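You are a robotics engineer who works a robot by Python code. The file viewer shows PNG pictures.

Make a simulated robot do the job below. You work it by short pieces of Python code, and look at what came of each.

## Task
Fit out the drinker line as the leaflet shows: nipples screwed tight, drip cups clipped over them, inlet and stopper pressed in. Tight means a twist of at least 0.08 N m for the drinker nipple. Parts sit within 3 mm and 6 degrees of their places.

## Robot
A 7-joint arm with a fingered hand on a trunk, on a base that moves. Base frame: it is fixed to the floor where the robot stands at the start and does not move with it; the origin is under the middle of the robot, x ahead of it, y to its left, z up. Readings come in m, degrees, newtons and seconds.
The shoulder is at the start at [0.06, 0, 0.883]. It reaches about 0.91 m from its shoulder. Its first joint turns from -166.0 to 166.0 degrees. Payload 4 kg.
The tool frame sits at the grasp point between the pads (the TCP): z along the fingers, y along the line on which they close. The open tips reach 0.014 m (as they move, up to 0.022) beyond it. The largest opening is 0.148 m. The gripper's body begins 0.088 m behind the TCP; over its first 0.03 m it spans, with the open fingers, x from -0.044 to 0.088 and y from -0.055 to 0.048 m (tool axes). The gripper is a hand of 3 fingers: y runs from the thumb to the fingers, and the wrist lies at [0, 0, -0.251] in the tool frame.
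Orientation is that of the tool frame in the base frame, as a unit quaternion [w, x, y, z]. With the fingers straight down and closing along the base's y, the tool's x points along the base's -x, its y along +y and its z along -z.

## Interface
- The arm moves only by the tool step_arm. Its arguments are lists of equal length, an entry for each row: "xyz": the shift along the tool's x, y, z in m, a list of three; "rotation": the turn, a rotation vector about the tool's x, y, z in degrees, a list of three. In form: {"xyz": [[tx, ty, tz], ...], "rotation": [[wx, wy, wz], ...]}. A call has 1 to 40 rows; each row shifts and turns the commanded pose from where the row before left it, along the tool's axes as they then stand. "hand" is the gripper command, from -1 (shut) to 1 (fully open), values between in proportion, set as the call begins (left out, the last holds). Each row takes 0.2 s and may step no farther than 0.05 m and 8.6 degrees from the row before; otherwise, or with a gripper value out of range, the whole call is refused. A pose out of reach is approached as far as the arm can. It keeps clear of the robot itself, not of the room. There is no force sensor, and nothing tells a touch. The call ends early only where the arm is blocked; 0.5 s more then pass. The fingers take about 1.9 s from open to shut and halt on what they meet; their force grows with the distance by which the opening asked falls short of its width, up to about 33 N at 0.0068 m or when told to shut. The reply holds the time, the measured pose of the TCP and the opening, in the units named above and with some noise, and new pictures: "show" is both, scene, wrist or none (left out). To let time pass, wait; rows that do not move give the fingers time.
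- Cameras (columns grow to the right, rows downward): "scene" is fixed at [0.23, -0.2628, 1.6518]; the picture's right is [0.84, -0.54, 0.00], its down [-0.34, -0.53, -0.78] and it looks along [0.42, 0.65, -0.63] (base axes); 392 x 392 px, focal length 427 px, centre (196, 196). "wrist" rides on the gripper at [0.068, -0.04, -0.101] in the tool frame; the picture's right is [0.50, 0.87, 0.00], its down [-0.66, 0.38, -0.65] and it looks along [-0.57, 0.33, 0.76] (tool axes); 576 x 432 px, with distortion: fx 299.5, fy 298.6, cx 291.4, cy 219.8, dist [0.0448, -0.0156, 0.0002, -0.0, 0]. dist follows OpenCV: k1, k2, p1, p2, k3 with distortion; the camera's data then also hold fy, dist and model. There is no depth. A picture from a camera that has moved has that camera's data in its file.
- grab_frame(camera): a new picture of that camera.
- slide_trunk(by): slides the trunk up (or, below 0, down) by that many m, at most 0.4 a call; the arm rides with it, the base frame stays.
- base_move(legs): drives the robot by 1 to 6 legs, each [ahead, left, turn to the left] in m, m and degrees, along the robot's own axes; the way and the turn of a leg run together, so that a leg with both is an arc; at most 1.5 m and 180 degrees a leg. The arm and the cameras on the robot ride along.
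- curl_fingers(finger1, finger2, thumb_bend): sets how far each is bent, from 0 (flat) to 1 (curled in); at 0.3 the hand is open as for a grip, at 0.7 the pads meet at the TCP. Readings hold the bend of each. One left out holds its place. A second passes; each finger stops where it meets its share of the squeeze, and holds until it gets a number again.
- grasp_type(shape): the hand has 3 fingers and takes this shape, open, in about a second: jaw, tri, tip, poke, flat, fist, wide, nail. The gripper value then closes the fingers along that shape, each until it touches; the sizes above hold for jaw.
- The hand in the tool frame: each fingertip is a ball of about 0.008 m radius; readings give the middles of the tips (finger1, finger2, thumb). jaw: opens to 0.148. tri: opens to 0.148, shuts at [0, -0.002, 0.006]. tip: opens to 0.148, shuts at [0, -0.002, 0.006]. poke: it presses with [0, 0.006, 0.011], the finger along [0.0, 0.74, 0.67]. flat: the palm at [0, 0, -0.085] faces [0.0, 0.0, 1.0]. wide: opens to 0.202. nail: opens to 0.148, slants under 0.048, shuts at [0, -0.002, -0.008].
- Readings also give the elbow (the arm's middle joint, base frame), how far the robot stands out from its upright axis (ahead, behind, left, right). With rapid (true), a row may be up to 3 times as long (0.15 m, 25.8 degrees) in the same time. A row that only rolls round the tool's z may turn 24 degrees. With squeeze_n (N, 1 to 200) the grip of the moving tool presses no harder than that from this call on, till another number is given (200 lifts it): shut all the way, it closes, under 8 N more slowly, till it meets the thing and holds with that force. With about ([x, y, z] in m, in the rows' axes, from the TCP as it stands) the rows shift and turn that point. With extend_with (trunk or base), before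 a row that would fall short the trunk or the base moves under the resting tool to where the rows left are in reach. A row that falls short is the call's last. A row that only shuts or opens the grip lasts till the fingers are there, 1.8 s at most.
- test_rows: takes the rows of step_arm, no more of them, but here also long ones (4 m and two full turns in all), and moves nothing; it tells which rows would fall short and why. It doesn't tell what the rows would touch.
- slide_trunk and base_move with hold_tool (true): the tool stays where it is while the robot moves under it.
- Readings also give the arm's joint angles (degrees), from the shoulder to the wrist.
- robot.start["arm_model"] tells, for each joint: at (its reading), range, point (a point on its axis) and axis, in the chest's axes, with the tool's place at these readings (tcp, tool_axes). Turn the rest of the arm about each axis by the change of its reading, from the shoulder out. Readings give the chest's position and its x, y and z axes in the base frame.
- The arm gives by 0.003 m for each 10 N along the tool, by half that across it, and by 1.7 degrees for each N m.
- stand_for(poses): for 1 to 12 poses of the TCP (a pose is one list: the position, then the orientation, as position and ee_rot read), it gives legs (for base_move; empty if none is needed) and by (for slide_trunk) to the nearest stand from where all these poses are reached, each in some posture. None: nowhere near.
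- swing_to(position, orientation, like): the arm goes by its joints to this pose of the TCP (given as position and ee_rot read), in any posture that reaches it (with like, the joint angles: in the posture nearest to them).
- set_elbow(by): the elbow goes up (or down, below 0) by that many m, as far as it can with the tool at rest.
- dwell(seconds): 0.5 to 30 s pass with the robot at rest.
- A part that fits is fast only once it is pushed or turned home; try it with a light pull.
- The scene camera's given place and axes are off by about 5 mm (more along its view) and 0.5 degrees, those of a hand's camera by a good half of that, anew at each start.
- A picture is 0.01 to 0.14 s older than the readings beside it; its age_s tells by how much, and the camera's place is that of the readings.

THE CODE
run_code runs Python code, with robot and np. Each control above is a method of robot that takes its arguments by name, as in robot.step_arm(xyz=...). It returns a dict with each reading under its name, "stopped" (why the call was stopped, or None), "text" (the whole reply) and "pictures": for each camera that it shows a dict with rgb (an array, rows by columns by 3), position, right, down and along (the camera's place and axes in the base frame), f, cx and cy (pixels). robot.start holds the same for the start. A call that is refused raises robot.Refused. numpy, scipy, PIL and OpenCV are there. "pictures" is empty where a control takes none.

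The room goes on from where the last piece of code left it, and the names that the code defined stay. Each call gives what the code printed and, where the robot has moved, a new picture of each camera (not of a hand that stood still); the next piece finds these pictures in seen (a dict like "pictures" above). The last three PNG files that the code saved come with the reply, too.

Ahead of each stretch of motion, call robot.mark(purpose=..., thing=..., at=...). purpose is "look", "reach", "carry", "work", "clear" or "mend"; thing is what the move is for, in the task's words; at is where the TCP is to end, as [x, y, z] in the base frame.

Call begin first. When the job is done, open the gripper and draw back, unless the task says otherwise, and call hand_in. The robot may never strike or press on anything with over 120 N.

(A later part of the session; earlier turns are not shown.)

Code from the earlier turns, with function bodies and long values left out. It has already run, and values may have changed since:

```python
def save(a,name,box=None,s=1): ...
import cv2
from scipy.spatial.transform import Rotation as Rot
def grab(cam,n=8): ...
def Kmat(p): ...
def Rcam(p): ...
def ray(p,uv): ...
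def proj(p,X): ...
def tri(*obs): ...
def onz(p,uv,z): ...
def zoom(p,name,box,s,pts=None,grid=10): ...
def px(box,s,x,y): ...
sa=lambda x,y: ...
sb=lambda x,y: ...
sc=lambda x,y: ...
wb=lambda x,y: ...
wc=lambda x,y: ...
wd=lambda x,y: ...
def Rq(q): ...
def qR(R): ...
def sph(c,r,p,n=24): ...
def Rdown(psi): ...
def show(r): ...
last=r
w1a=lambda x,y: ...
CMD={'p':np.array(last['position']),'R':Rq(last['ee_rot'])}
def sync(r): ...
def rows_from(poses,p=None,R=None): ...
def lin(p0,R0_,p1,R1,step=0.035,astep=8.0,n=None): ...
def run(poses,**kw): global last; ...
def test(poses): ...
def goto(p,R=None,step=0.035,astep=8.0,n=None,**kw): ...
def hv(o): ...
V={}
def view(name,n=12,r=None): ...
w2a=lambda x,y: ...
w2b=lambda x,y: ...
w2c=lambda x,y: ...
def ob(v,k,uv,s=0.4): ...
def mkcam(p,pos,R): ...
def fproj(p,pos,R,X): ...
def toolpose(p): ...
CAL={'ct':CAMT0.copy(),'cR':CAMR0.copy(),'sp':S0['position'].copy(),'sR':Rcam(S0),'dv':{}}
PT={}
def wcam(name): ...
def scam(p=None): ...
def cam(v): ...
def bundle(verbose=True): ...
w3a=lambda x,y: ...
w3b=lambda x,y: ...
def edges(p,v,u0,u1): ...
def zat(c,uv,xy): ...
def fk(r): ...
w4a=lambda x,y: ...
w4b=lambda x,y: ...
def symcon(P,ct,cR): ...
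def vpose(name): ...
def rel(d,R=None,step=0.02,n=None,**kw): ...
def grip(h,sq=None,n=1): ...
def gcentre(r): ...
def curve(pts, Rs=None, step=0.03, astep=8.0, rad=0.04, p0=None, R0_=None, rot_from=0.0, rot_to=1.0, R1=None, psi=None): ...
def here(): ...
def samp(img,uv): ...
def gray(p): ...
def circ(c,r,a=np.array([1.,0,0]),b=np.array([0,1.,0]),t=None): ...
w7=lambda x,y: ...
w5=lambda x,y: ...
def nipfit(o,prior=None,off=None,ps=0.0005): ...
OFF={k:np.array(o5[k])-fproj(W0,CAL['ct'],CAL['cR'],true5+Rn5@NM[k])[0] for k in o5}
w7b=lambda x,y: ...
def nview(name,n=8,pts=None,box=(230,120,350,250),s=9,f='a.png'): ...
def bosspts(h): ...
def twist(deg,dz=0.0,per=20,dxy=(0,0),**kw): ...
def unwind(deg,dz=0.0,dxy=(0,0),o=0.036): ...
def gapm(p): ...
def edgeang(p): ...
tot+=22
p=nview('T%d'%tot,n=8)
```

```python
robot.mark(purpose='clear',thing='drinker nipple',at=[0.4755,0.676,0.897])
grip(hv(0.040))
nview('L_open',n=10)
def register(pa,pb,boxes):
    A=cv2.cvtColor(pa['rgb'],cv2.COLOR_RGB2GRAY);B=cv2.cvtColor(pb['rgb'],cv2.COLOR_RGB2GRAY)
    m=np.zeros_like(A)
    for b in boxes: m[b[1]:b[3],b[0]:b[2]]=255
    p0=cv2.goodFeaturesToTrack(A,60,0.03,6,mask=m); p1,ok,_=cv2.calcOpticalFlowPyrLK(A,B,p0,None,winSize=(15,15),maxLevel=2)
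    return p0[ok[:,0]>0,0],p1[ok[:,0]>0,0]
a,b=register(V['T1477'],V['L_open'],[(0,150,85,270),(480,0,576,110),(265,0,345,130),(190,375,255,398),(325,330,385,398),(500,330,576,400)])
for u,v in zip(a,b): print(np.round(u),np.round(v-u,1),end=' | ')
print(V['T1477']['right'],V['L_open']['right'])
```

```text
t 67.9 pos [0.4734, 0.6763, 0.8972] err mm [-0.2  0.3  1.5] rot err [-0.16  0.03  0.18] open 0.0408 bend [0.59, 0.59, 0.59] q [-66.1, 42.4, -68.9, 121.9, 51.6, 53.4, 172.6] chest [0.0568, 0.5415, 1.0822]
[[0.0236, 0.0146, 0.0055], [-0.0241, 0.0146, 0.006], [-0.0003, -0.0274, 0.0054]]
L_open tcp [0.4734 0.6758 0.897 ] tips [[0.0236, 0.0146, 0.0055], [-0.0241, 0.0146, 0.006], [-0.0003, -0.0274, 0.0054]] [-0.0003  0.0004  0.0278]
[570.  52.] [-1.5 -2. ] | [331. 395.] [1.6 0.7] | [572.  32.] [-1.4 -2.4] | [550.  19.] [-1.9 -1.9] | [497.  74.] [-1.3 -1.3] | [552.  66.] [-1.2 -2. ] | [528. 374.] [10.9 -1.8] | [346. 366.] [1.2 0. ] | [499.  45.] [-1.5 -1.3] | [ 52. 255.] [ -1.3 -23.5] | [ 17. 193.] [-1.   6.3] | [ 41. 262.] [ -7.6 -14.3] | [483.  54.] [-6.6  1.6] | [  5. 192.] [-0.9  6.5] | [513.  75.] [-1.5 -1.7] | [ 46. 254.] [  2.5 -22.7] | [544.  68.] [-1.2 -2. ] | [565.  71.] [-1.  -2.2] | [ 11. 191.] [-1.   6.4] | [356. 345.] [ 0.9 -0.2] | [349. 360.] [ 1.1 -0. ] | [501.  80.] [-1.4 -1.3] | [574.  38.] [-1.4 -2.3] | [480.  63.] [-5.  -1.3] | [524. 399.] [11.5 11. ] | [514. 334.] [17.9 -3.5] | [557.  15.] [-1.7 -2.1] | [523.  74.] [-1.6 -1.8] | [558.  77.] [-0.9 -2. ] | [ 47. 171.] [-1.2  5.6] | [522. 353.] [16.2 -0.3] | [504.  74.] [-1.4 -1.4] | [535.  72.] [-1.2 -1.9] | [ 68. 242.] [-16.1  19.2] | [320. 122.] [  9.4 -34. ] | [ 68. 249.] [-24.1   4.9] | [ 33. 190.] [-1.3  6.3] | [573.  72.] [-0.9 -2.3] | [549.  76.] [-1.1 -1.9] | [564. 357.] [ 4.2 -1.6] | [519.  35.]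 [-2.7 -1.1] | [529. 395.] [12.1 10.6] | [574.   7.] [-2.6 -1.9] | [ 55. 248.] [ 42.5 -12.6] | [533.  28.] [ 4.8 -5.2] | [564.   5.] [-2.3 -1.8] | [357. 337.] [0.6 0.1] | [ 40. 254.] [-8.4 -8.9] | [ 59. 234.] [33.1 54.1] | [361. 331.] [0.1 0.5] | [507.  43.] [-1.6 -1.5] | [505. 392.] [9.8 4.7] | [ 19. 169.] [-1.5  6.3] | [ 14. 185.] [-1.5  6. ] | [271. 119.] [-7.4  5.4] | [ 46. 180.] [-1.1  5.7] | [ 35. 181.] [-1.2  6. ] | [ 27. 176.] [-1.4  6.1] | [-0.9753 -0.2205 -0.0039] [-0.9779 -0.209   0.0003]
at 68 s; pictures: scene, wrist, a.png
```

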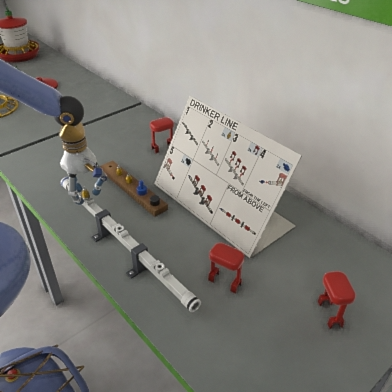

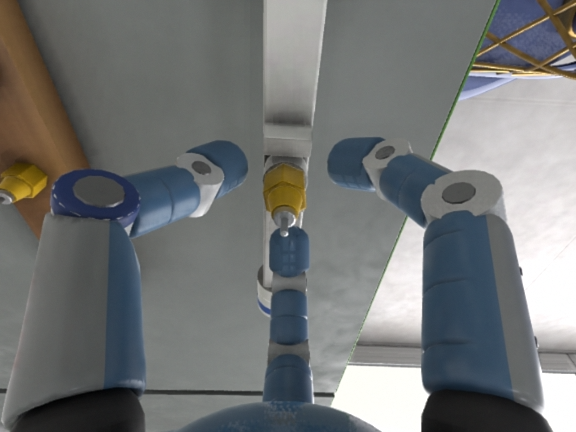

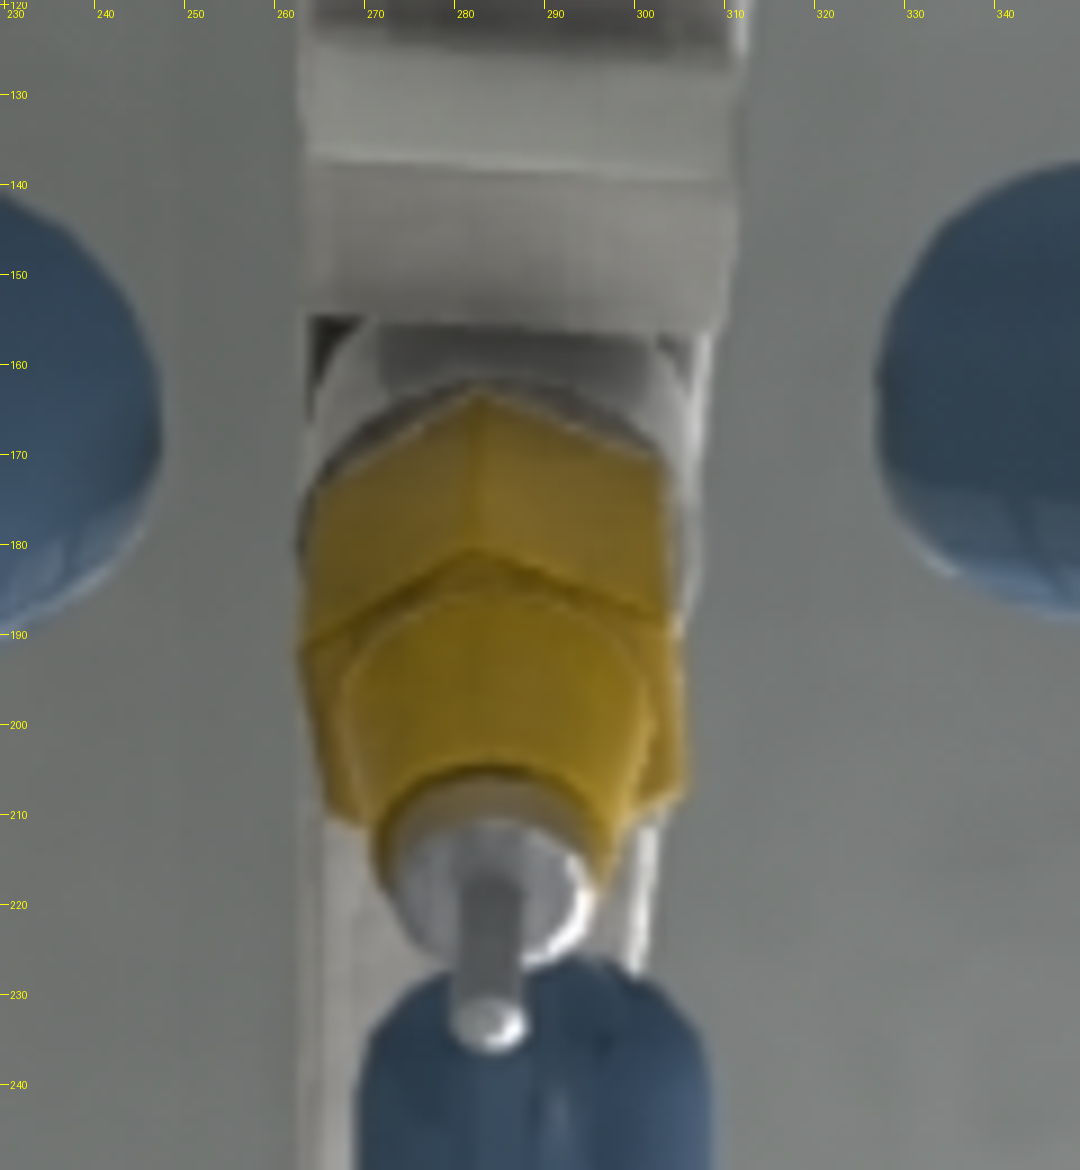

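```python
def psi_of(R): return np.degrees(np.arctan2(-R[1,0],-R[0,0]))
print(psi_of(CMD['R']))
def runf(ps,**kw):
    try: return run(ps,**kw)
    except robot.Refused as e:
        print('refused',e); raise
n2=PT['n2cap'].copy()
robot.mark(purpose='reach',thing='drinker nipple',at=[n2[0],n2[1],0.8375])
here(); p=CMD['p']
ps=curve([[p[0],p[1],0.96],[n2[0],n2[1],0.925],[n2[0],n2[1],0.854]],rad=[0.025,0.04],rot_from=0.02,rot_to=0.82,psi=(-51.5+288),astep=20)
print(len(ps),psi_of(ps[-1][1])); test(ps)
runf(ps)
nview('N2a',pts=[PT['n2cap'],PT['n2tip'],PT['n3cap'],PT['n3tip']])
```

```text
71.99999999999999
15 -51.500000000000014
every row is in reach
fingertips at the last pose, as now bent (base frame): [[0.626, 0.826, 0.847], [0.656, 0.788, 0.847], [0.608, 0.781, 0.847]]
refused row 2 steps farther than a row can; nothing moved
Traceback (most recent call last):
  File "code40", line 13, in <module>
    runf(ps)
    ~~~~^^^^
  File "code40", line 5, in runf
    try: return run(ps,**kw)
                ~~~^^^^^^^^^
  File "code9", line 22, in run
    r=robot.step_arm(xyz=xyz,rotation=rot,**kw); last=r
Refused: row 2 steps farther than a row can; nothing moved
at 68 s; pictures: scene, wrist
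```

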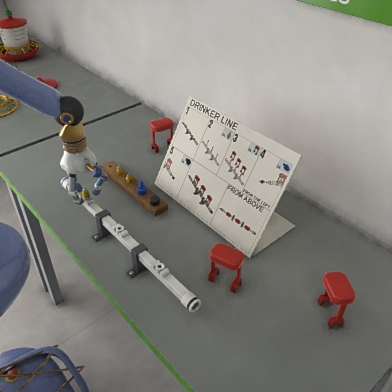

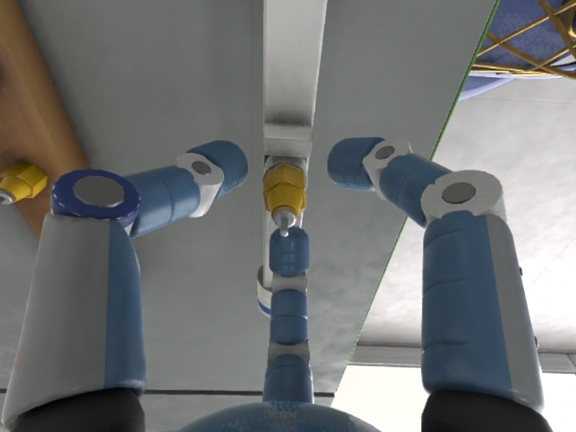

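```python
ps=curve([[p[0],p[1],0.96],[n2[0],n2[1],0.925],[n2[0],n2[1],0.854]],rad=[0.025,0.04],rot_from=0.0,rot_to=0.85,psi=(-51.5+288),astep=8.5)
print(len(ps))
run(ps)
nview('N2a',pts=[PT['n2cap'],PT['n2tip'],PT['n3cap'],PT['n3tip']])
```

```text
31
t 74.4 pos [0.6295, 0.7981, 0.8525] err mm [ 0.8 -0.3 -1.5] rot err [-0.15 -0.05 -0.2 ] open 0.0408 bend [0.59, 0.59, 0.59] q [-27.0, 52.4, -15.4, 74.6, 14.8, 55.0, -21.6] chest [0.0569, 0.5418, 1.0817]
N2a tcp [0.6293 0.798  0.8525] tips [[0.0236, 0.0146, 0.0055], [-0.0241, 0.0146, 0.006], [-0.0003, -0.0274, 0.0054]] [-0.0003  0.0004  0.0278]
at 74 s; pictures: scene, wrist, a.png
```

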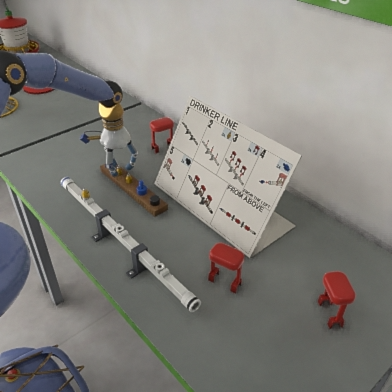

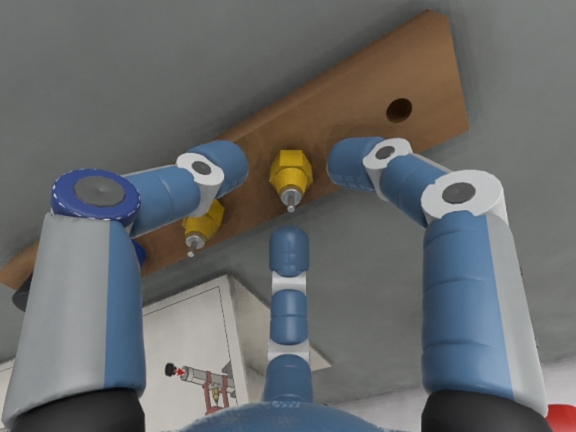

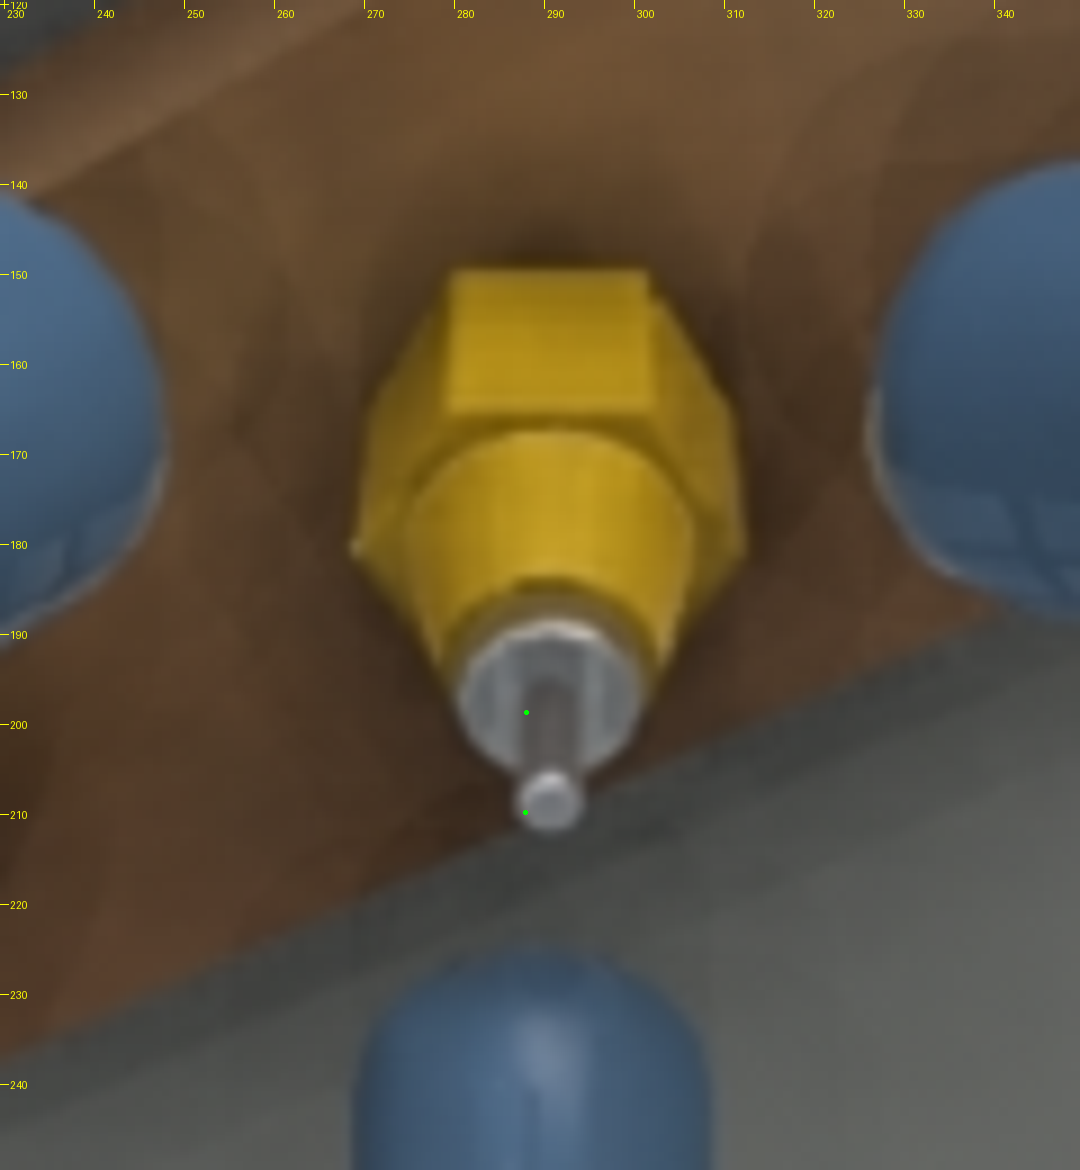

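```python
nv=lambda x,y:px((230,120),9,x,y)
ob('N2a','n2cap',nv(550,697),0.8); ob('N2a','n2tip',nv(549,801),0.8)
c=wcam('N2a'); t,R=vpose('N2a')
d=onz(c,nv(550,697),PT['n2cap'][2])-t; print(d)
rel([d[0],d[1],0.8372-t[2]],step=0.008)
nview('N2b',n=5,f='b.png')
grip(-1,18)
nview('N2c',n=5)
```

```text
[-0.001   0.0018 -0.0041]
t 75.0 pos [0.6292, 0.8006, 0.838] err mm [ 1.4  0.4 -0.7] rot err [-0.05 -0.1  -0.2 ] open 0.0408 bend [0.59, 0.59, 0.59] q [-27.1, 53.9, -15.0, 74.3, 15.0, 53.6, -21.3] chest [0.057, 0.5416, 1.0817]
N2b tcp [0.6288 0.8009 0.8381] tips [[0.0236, 0.0146, 0.0055], [-0.0241, 0.0146, 0.006], [-0.0003, -0.0274, 0.0054]] [-0.0003  0.0004  0.0278]
t 76.6 pos [0.629, 0.8002, 0.8381] err mm [ 1.2 -0.  -0.6] rot err [-0.05 -0.1  -0.2 ] open 0.0159 bend [0.68, 0.67, 0.65] q [-27.1, 53.9, -15.0, 74.4, 15.0, 53.5, -21.3] chest [0.0569, 0.5415, 1.0817]
[[0.0118, 0.0057, 0.0052], [-0.0128, 0.0074, 0.0048], [-0.0002, -0.015, 0.0052]]
N2c tcp [0.6285 0.8005 0.8381] tips [[0.0118, 0.0057, 0.0052], [-0.0128, 0.0074, 0.0048], [-0.0002, -0.015, 0.0052]] [-0.001  -0.0007  0.0143]
at 77 s; pictures: scene, wrist, b.png, a.png
```

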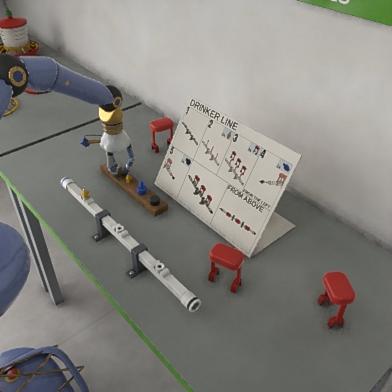

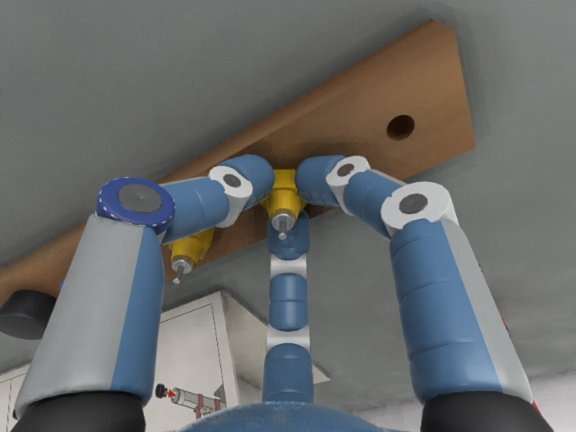

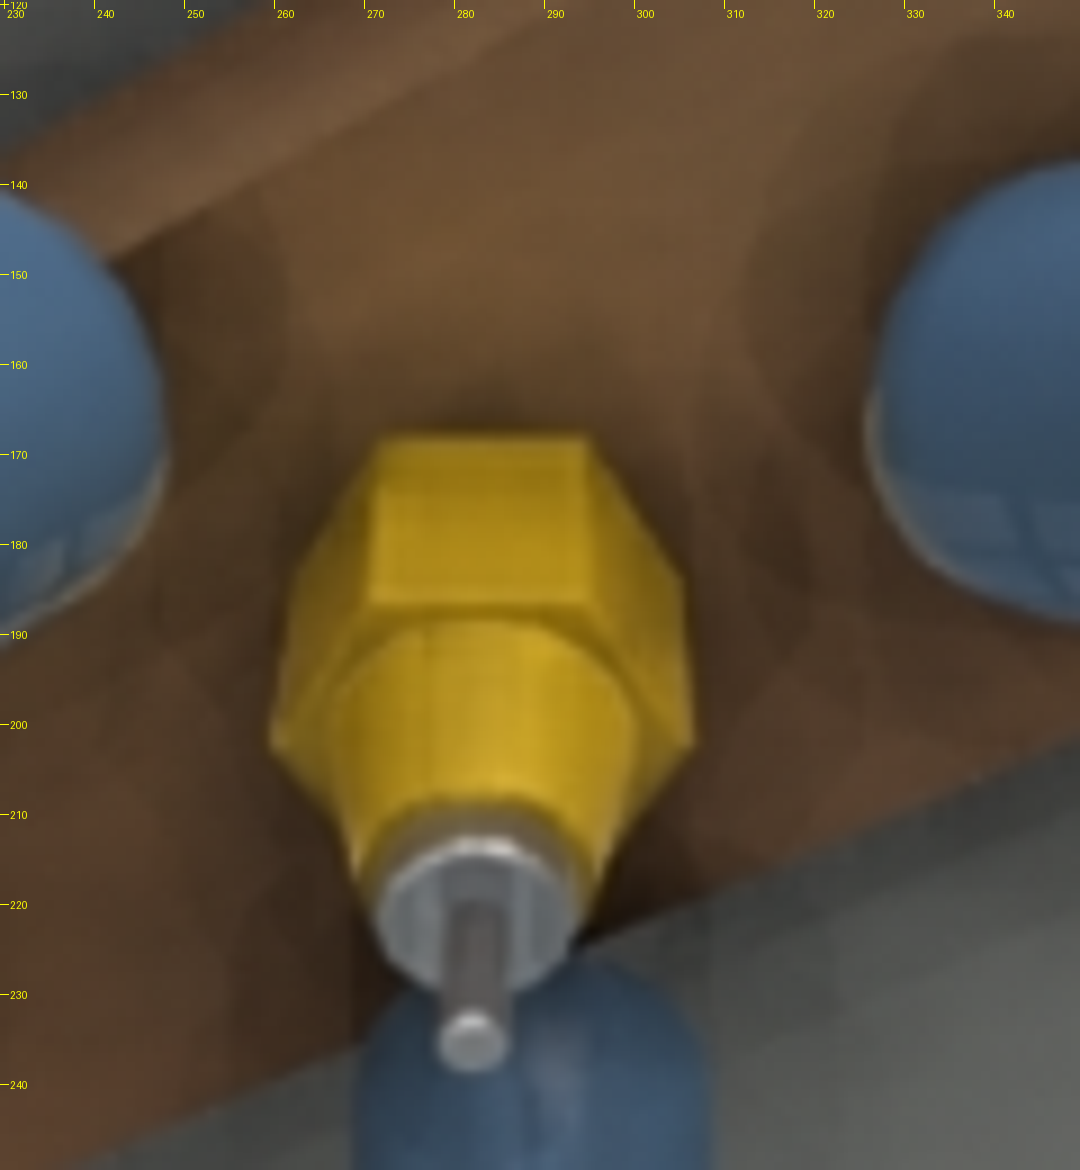

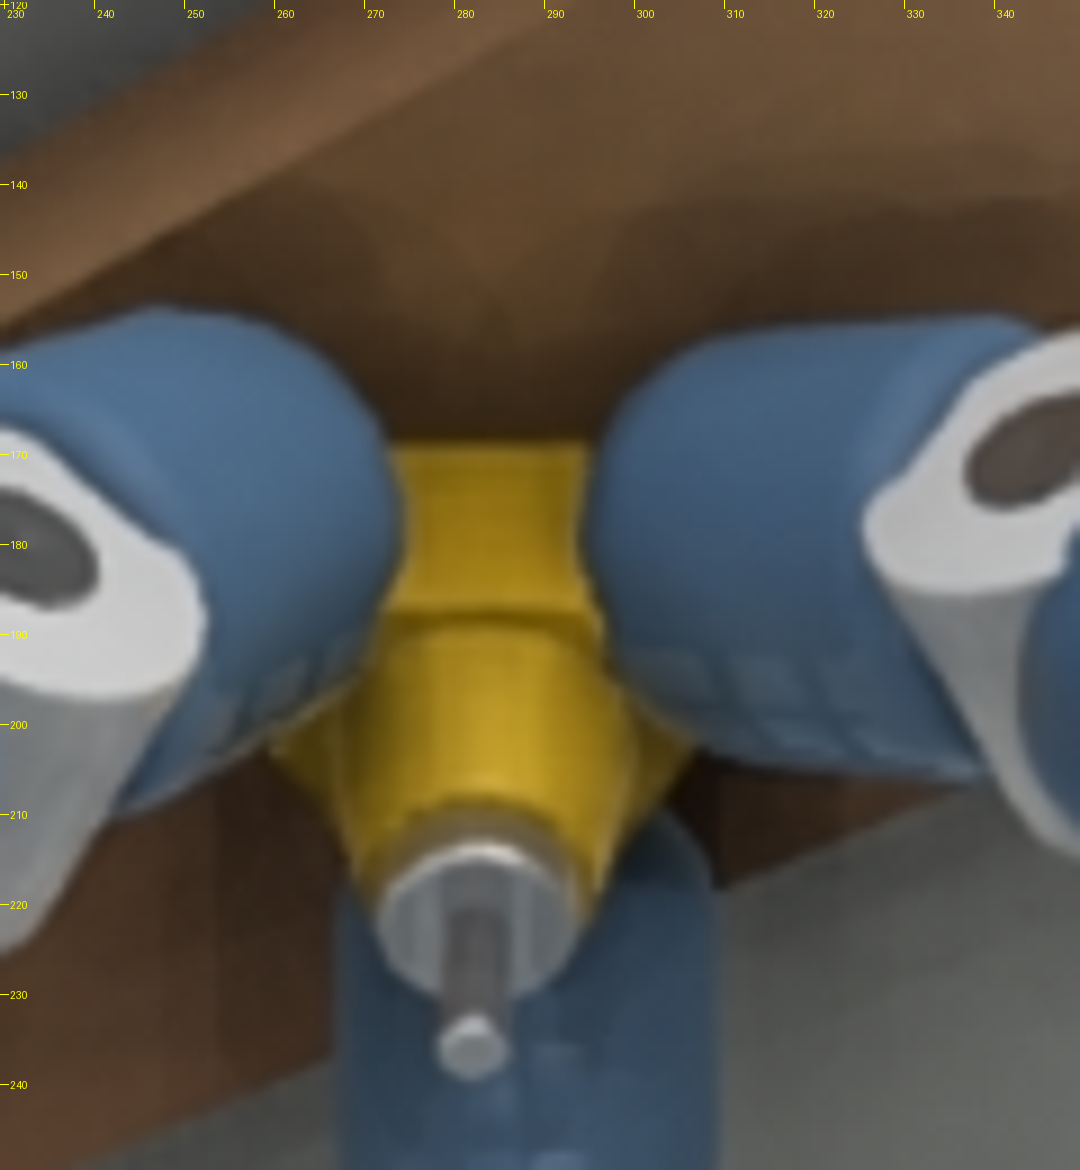

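```python
hM=PT['hM'].copy()
robot.mark(purpose='carry',thing='drinker nipple',at=[hM[0],hM[1],0.901])
here(); p=CMD['p']
ps=curve([[p[0],p[1],0.915],[hM[0]+0.02,hM[1]+0.045,0.945],[hM[0],hM[1],0.93]],rad=[0.04,0.03],rot_from=0.06,rot_to=0.95,psi=150.5,astep=8.5)
test(ps); run(ps)
nview('M0',n=12,pts=bosspts(hM),box=(230,115,350,250))
```

```text
every row is in reach
fingertips at the last pose, as now bent (base frame): [[0.496, 0.495, 0.926], [0.491, 0.519, 0.926], [0.515, 0.509, 0.926]]
t 81.3 pos [0.5012, 0.5063, 0.9307] err mm [ 1.2 -0.7  0.7] rot err [ 0.01 -0.16  0.08] open 0.016 bend [0.69, 0.67, 0.65] q [55.8, 24.5, 49.0, 119.1, -25.5, 46.9, -172.7] chest [0.0593, 0.5408, 1.082]
M0 tcp [0.5007 0.5059 0.9309] tips [[0.01, 0.0057, 0.0048], [-0.0128, 0.0074, 0.0048], [-0.0002, -0.015, 0.0052]] [-0.0019 -0.0012  0.0138]
at 81 s; pictures: scene, wrist, a.png
```

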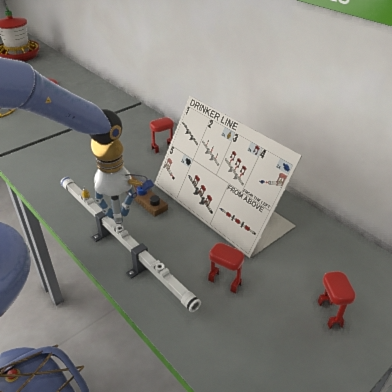

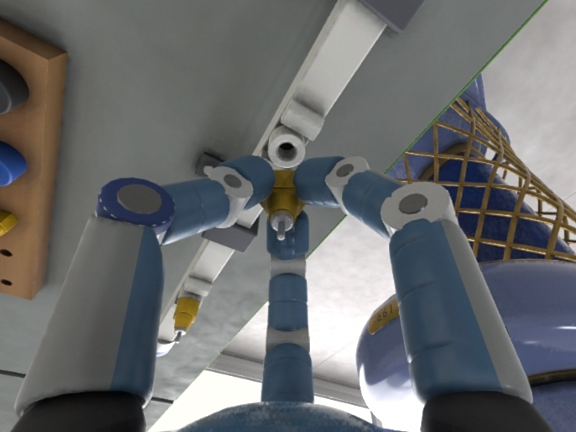

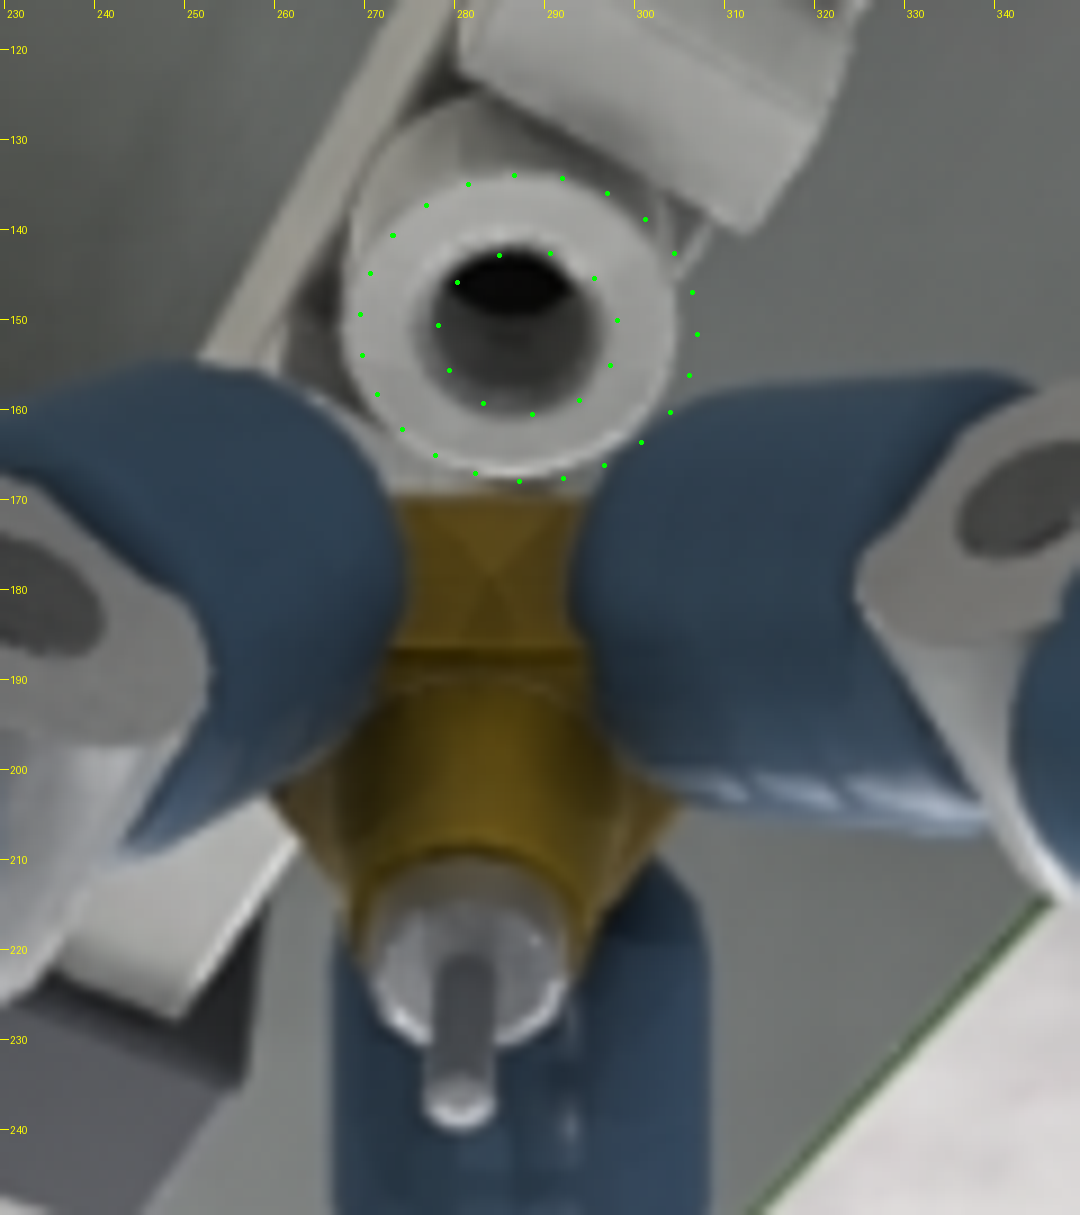

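```python
m0=lambda x,y:px((230,115),9,x,y)
ob('M0','hM',m0(510,325),0.4)
bundle(False); print(PT['hM'],CAL['dv']['M0'],CAL['ct'])
tn,Rn=nipfit({'cL':m0(265,793),'cR':m0(685,803),'cap':m0(467,978),'tip':m0(459,1103),'eb':m0(490,493),'et':m0(480,650)},prior=gcentre(last)[:2],off=OFF,ps=0.0007)
tipT=tn-0.008*Rn[:,2]; print(tipT)
t,R=vpose('M0'); h=onz(wcam('M0'),m0(510,325),0.880)
d=h-(t+R@tipT); print(d)
rel([d[0],d[1],0.9085-t[2]],step=0.008)
nview('M1',pts=bosspts(PT['hM']))
```

```text
[0.5007 0.5076 0.8799] [-0.0003 -0.0001  0.     -0.      0.0001  0.    ] [ 0.0693 -0.0381 -0.1014]
res [-0.6 -0.1  0.9 -0.2 -0.4 -1.3  0.2 -0.1 -0.4  2.2  0.2 -0.6] 
 origin mm [-1.6 -1.6 16.3] axis [-0.015  -0.0084 -0.9999] rot [-0.5  0.8  0.1]
[-0.0015 -0.0015  0.0243]
[-0.001   0.0001 -0.0267]
t 82.3 pos [0.4998, 0.508, 0.9089] err mm [0.8 0.8 1.3] rot err [-0.07 -0.09  0.08] open 0.016 bend [0.69, 0.67, 0.65] q [56.9, 29.2, 51.3, 120.3, -32.5, 45.2, -166.4] chest [0.0591, 0.5411, 1.0824]
M1 tcp [0.4996 0.5076 0.9092] tips [[0.01, 0.0057, 0.0048], [-0.0128, 0.0074, 0.0048], [-0.0002, -0.015, 0.0052]] [-0.0019 -0.0012  0.0138]
at 82 s; pictures: scene, wrist, a.png
```

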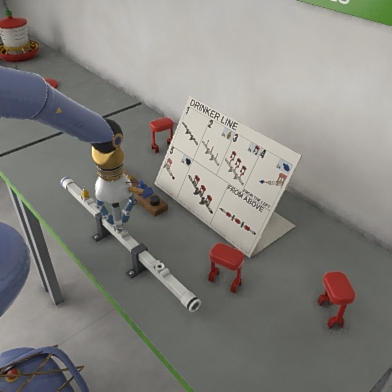

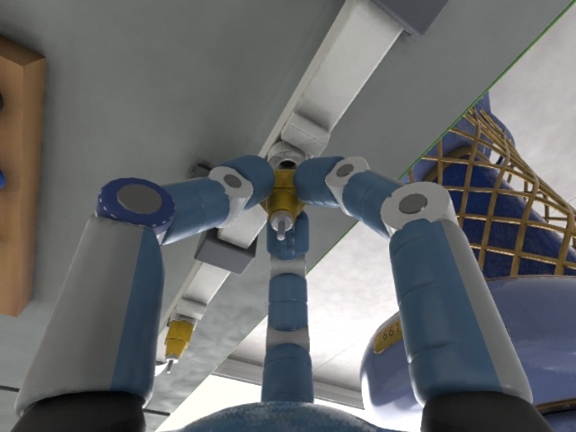

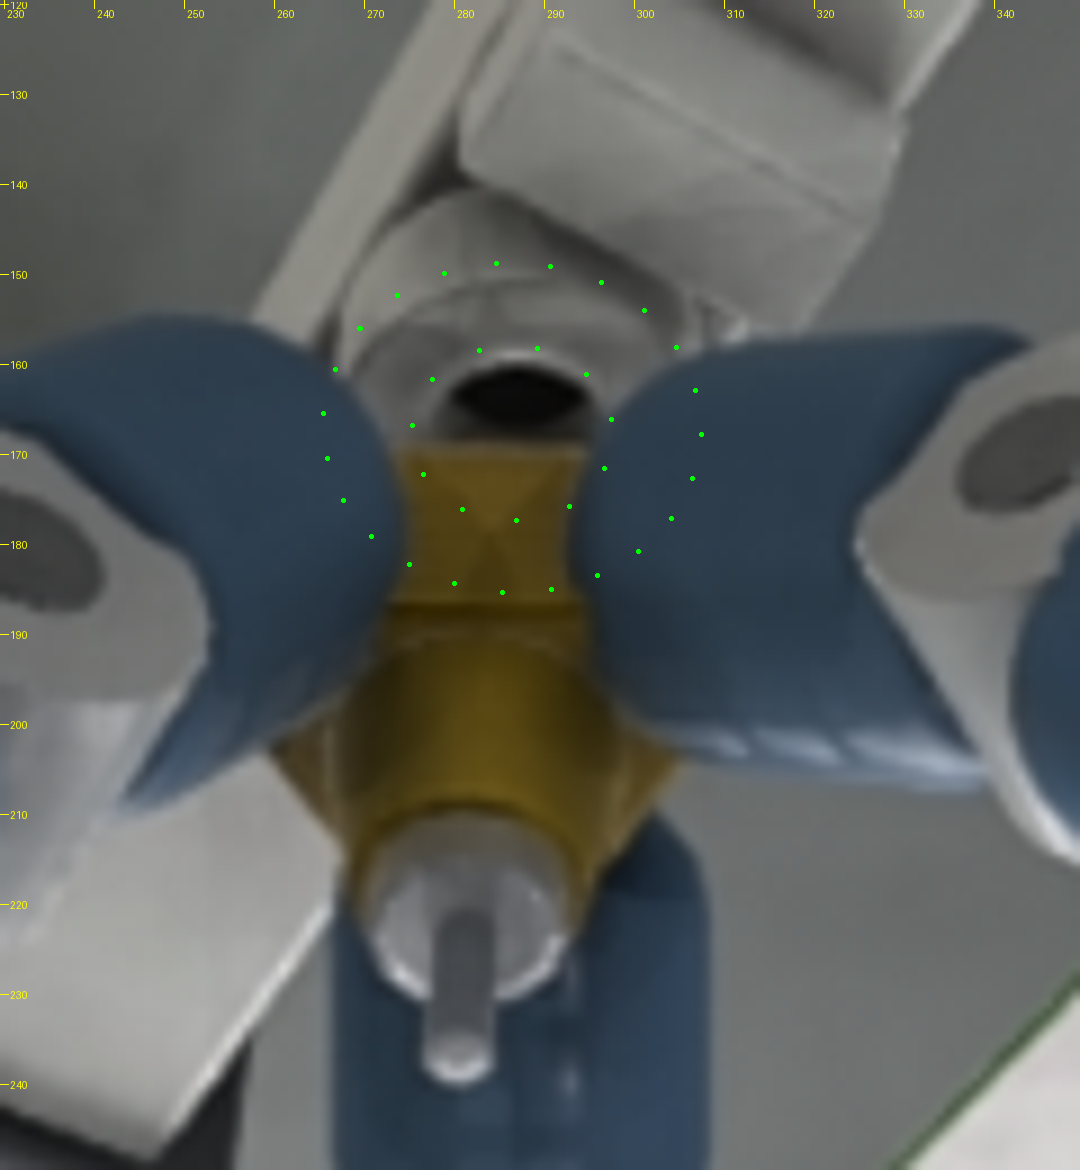

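```python
p=CMD['p']+[-0.0009,-0.0005,0]
run([(p+[0,0,-z],CMD['R']) for z in (0.002,0.005,0.008,0.0105)])
gapm(nview('M2',pts=bosspts(PT['hM'])))
```

```text
t 83.5 pos [0.4984, 0.5062, 0.9016] err mm [ 0.3 -0.5  4.5] rot err [-0.14 -0.34  0.08] open 0.0169 bend [0.69, 0.67, 0.65] q [58.8, 31.3, 53.7, 120.8, -36.3, 45.1, -163.4] chest [0.0588, 0.5409, 1.0822]
M2 tcp [0.4987 0.5058 0.9025] tips [[0.0102, 0.0059, 0.0056], [-0.0123, 0.0076, 0.005], [-0.0002, -0.015, 0.0052]] [-0.0015 -0.0013  0.0137]
hex edge 170.1 rim 160.6 gap 9.5 px; corners [[261.0, 205.0], [306.0, 205.5]] lag -0.8
at 84 s; pictures: scene, wrist, a.png
```

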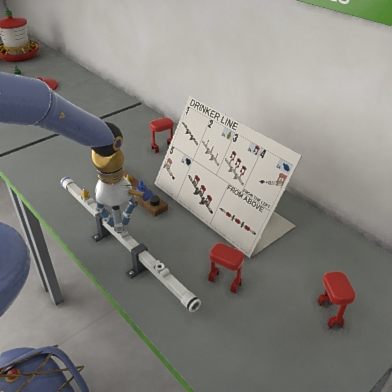

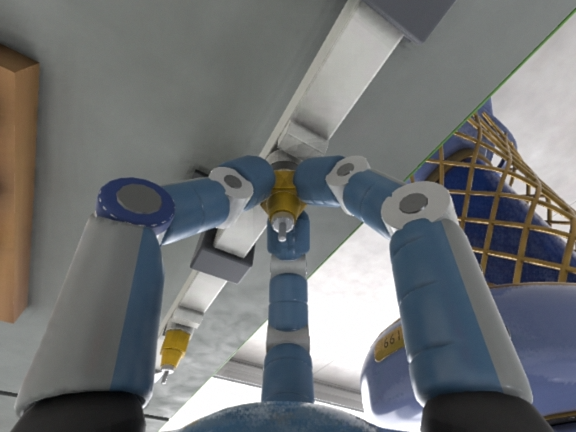

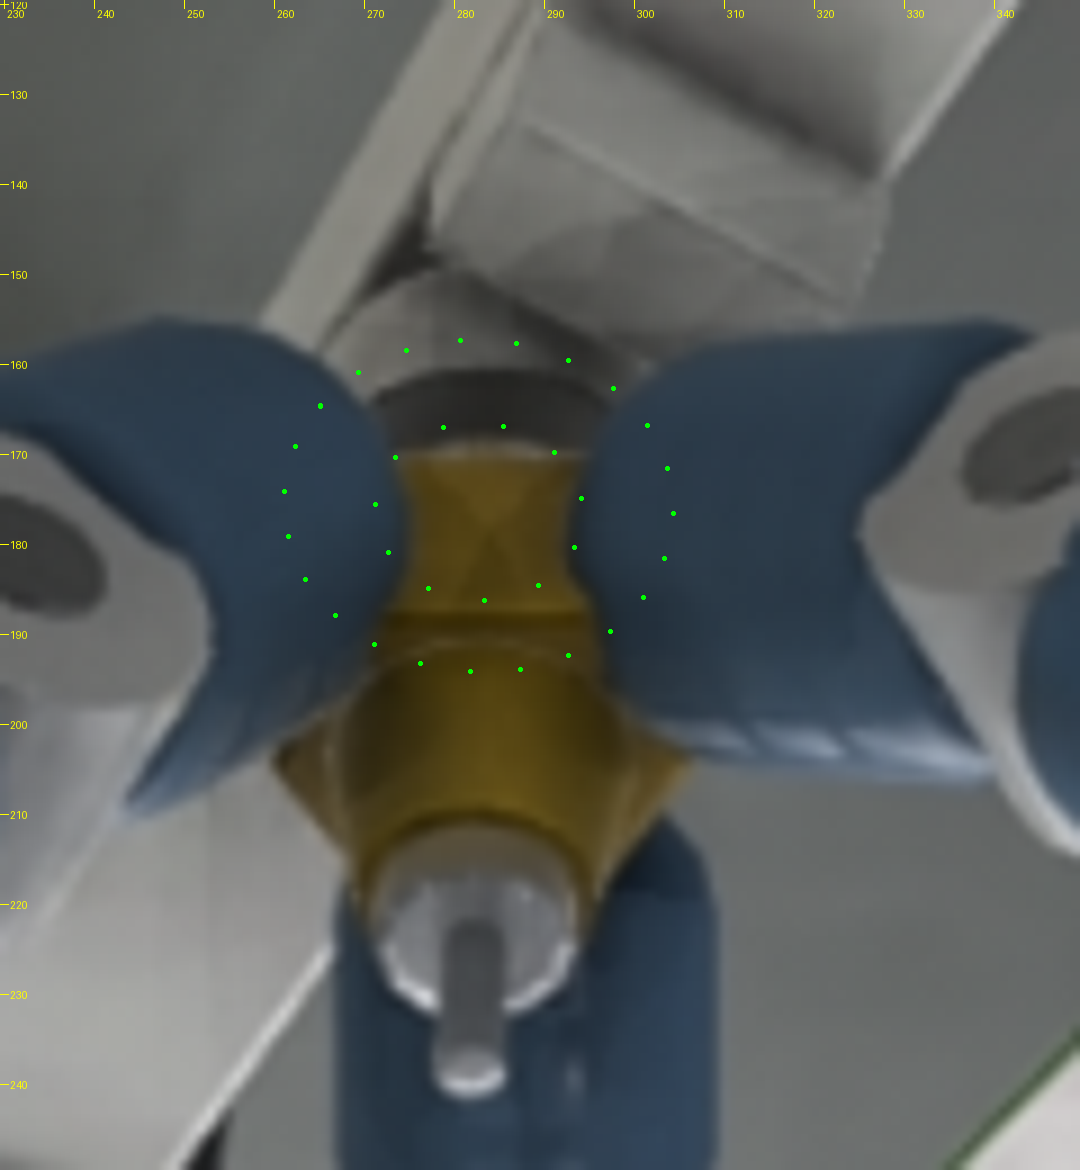

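```python
def twist_about(deg,off,dz=0.0,per=20,**kw):
    n=int(np.ceil(abs(deg)/per)); R=CMD['R']; off=np.array([off[0],off[1],0]); c0=CMD['p']+R@off; ps=[]
    for i in range(1,n+1):
        Q=R@Rot.from_euler('z',deg*i/n,degrees=True).as_matrix(); ps.append((c0-Q@off+[0,0,dz*i/n],Q))
    return run(ps,**kw)
robot.mark(purpose='work',thing='drinker nipple',at=[hM[0],hM[1],0.897])
twist_about(375,(-0.0013,-0.0012),-0.0003,per=19)
gapm(nview('M3',pts=bosspts(PT['hM']))); print(edgeang(V['M3']),CMD['p'])
print([l for l in last['text'].split('\n') if 'allow' in l])
```

```text
t 88.0 pos [0.4997, 0.5054, 0.901] err mm [ 1.9 -1.6  4.2] rot err [-0.02 -0.32  0.09] open 0.0174 bend [0.68, 0.67, 0.65] q [-14.8, 24.7, -34.1, 120.8, 21.4, 40.0, 160.4] chest [0.0588, 0.5409, 1.082]
M3 tcp [0.4991 0.5055 0.9011] tips [[0.0107, 0.0063, 0.0047], [-0.0118, 0.0074, 0.0046], [-0.0002, -0.015, 0.0052]] [-0.0009 -0.0012  0.0138]
hex edge 170.4 rim 155.9 gap 14.6 px; corners [[262.0, 204.9], [307.0, 204.7]] lag 0.4
23.2 [0.4978 0.507  0.8968]
["joints allow a turn about the tool's z of: [50.0, -360.0]"]
at 88 s; pictures: scene, wrist, a.png
```

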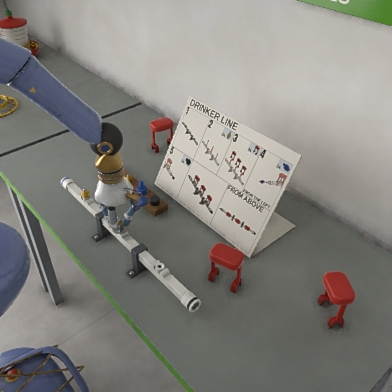

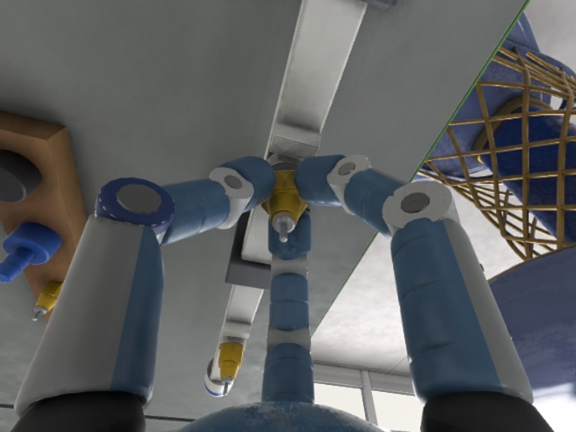

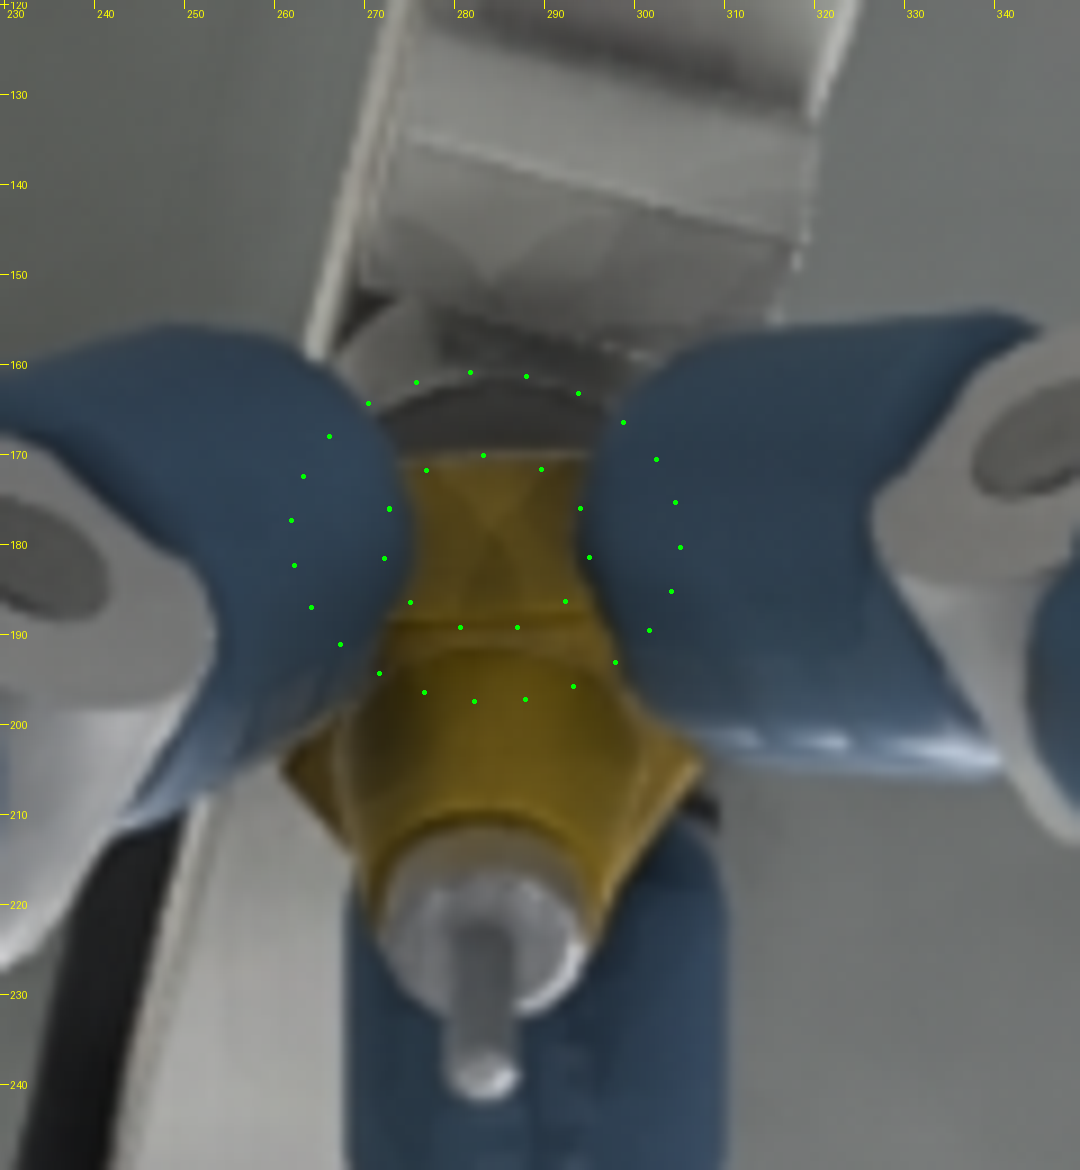

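```python
def unwind_to(deg,p,o=0.036):
    d=np.array(p)-CMD['p']; n=int(np.ceil(abs(deg)/23.5)); p0=CMD['p'].copy(); R=CMD['R']
    ps=[(p0,R)]+[(p0+d*min(1,i/6),R@Rot.from_euler('z',-deg*i/n,degrees=True).as_matrix()) for i in range(1,n+1)]
    return run(ps,hand=hv(o))
unwind_to(360,[0.4995,0.5082,0.8985])
nview('M4',n=5,pts=bosspts(PT['hM']),f='b.png')
e=np.array(last['position'])-PT['hM']; print(e)
if np.hypot(e[0],e[1])<0.003:
    grip(-1,18); twist(360,-0.0013,per=20)
    gapm(nview('M5',pts=bosspts(PT['hM'])))
```

```text
t 92.6 pos [0.5008, 0.5076, 0.8991] err mm [ 1.3 -0.6  0.6] rot err [-0.41 -0.06 -0.  ] open 0.0355 bend [0.6, 0.6, 0.61] q [54.6, 29.8, 48.9, 120.4, -33.1, 44.0, -150.8] chest [0.0591, 0.5408, 1.0817]
M4 tcp [0.5005 0.5079 0.8993] tips [[0.0219, 0.0128, 0.0055], [-0.0235, 0.0127, 0.0059], [0.0004, -0.026, 0.0053]] [-0.0008  0.      0.026 ]
[ 0.0001 -0.      0.0192]
t 94.1 pos [0.5005, 0.5082, 0.8971] err mm [ 1.   0.  -1.4] rot err [-0.25 -0.07 -0.08] open 0.0133 bend [0.66, 0.67, 0.66] q [54.5, 29.9, 48.8, 120.4, -33.1, 43.9, -150.7] chest [0.0594, 0.5409, 1.0817]
[[0.0125, 0.0081, 0.0047], [-0.0106, 0.0076, 0.006], [-0.0003, -0.0139, 0.0061]]
t 98.2 pos [0.5004, 0.5075, 0.8958] err mm [ 0.9 -0.7 -1.4] rot err [-0.09 -0.24 -0.32] open 0.0122 bend [0.67, 0.67, 0.67] q [-15.3, 25.2, -34.4, 120.7, 22.1, 39.9, 160.5] chest [0.0596, 0.5409, 1.0818]
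M5 tcp [0.4998 0.5074 0.8965] tips [[0.0135, 0.0071, 0.006], [-0.0117, 0.007, 0.0051], [-0.0002, -0.0125, 0.0067]] [0.0009 0.0013 0.0138]
hex edge 170.5 rim 163.5 gap 7.0 px; corners [[266.0, 204.5], [312.0, 204.0]] lag 0.8
at 98 s; pictures: scene, wrist, b.png, a.png
```

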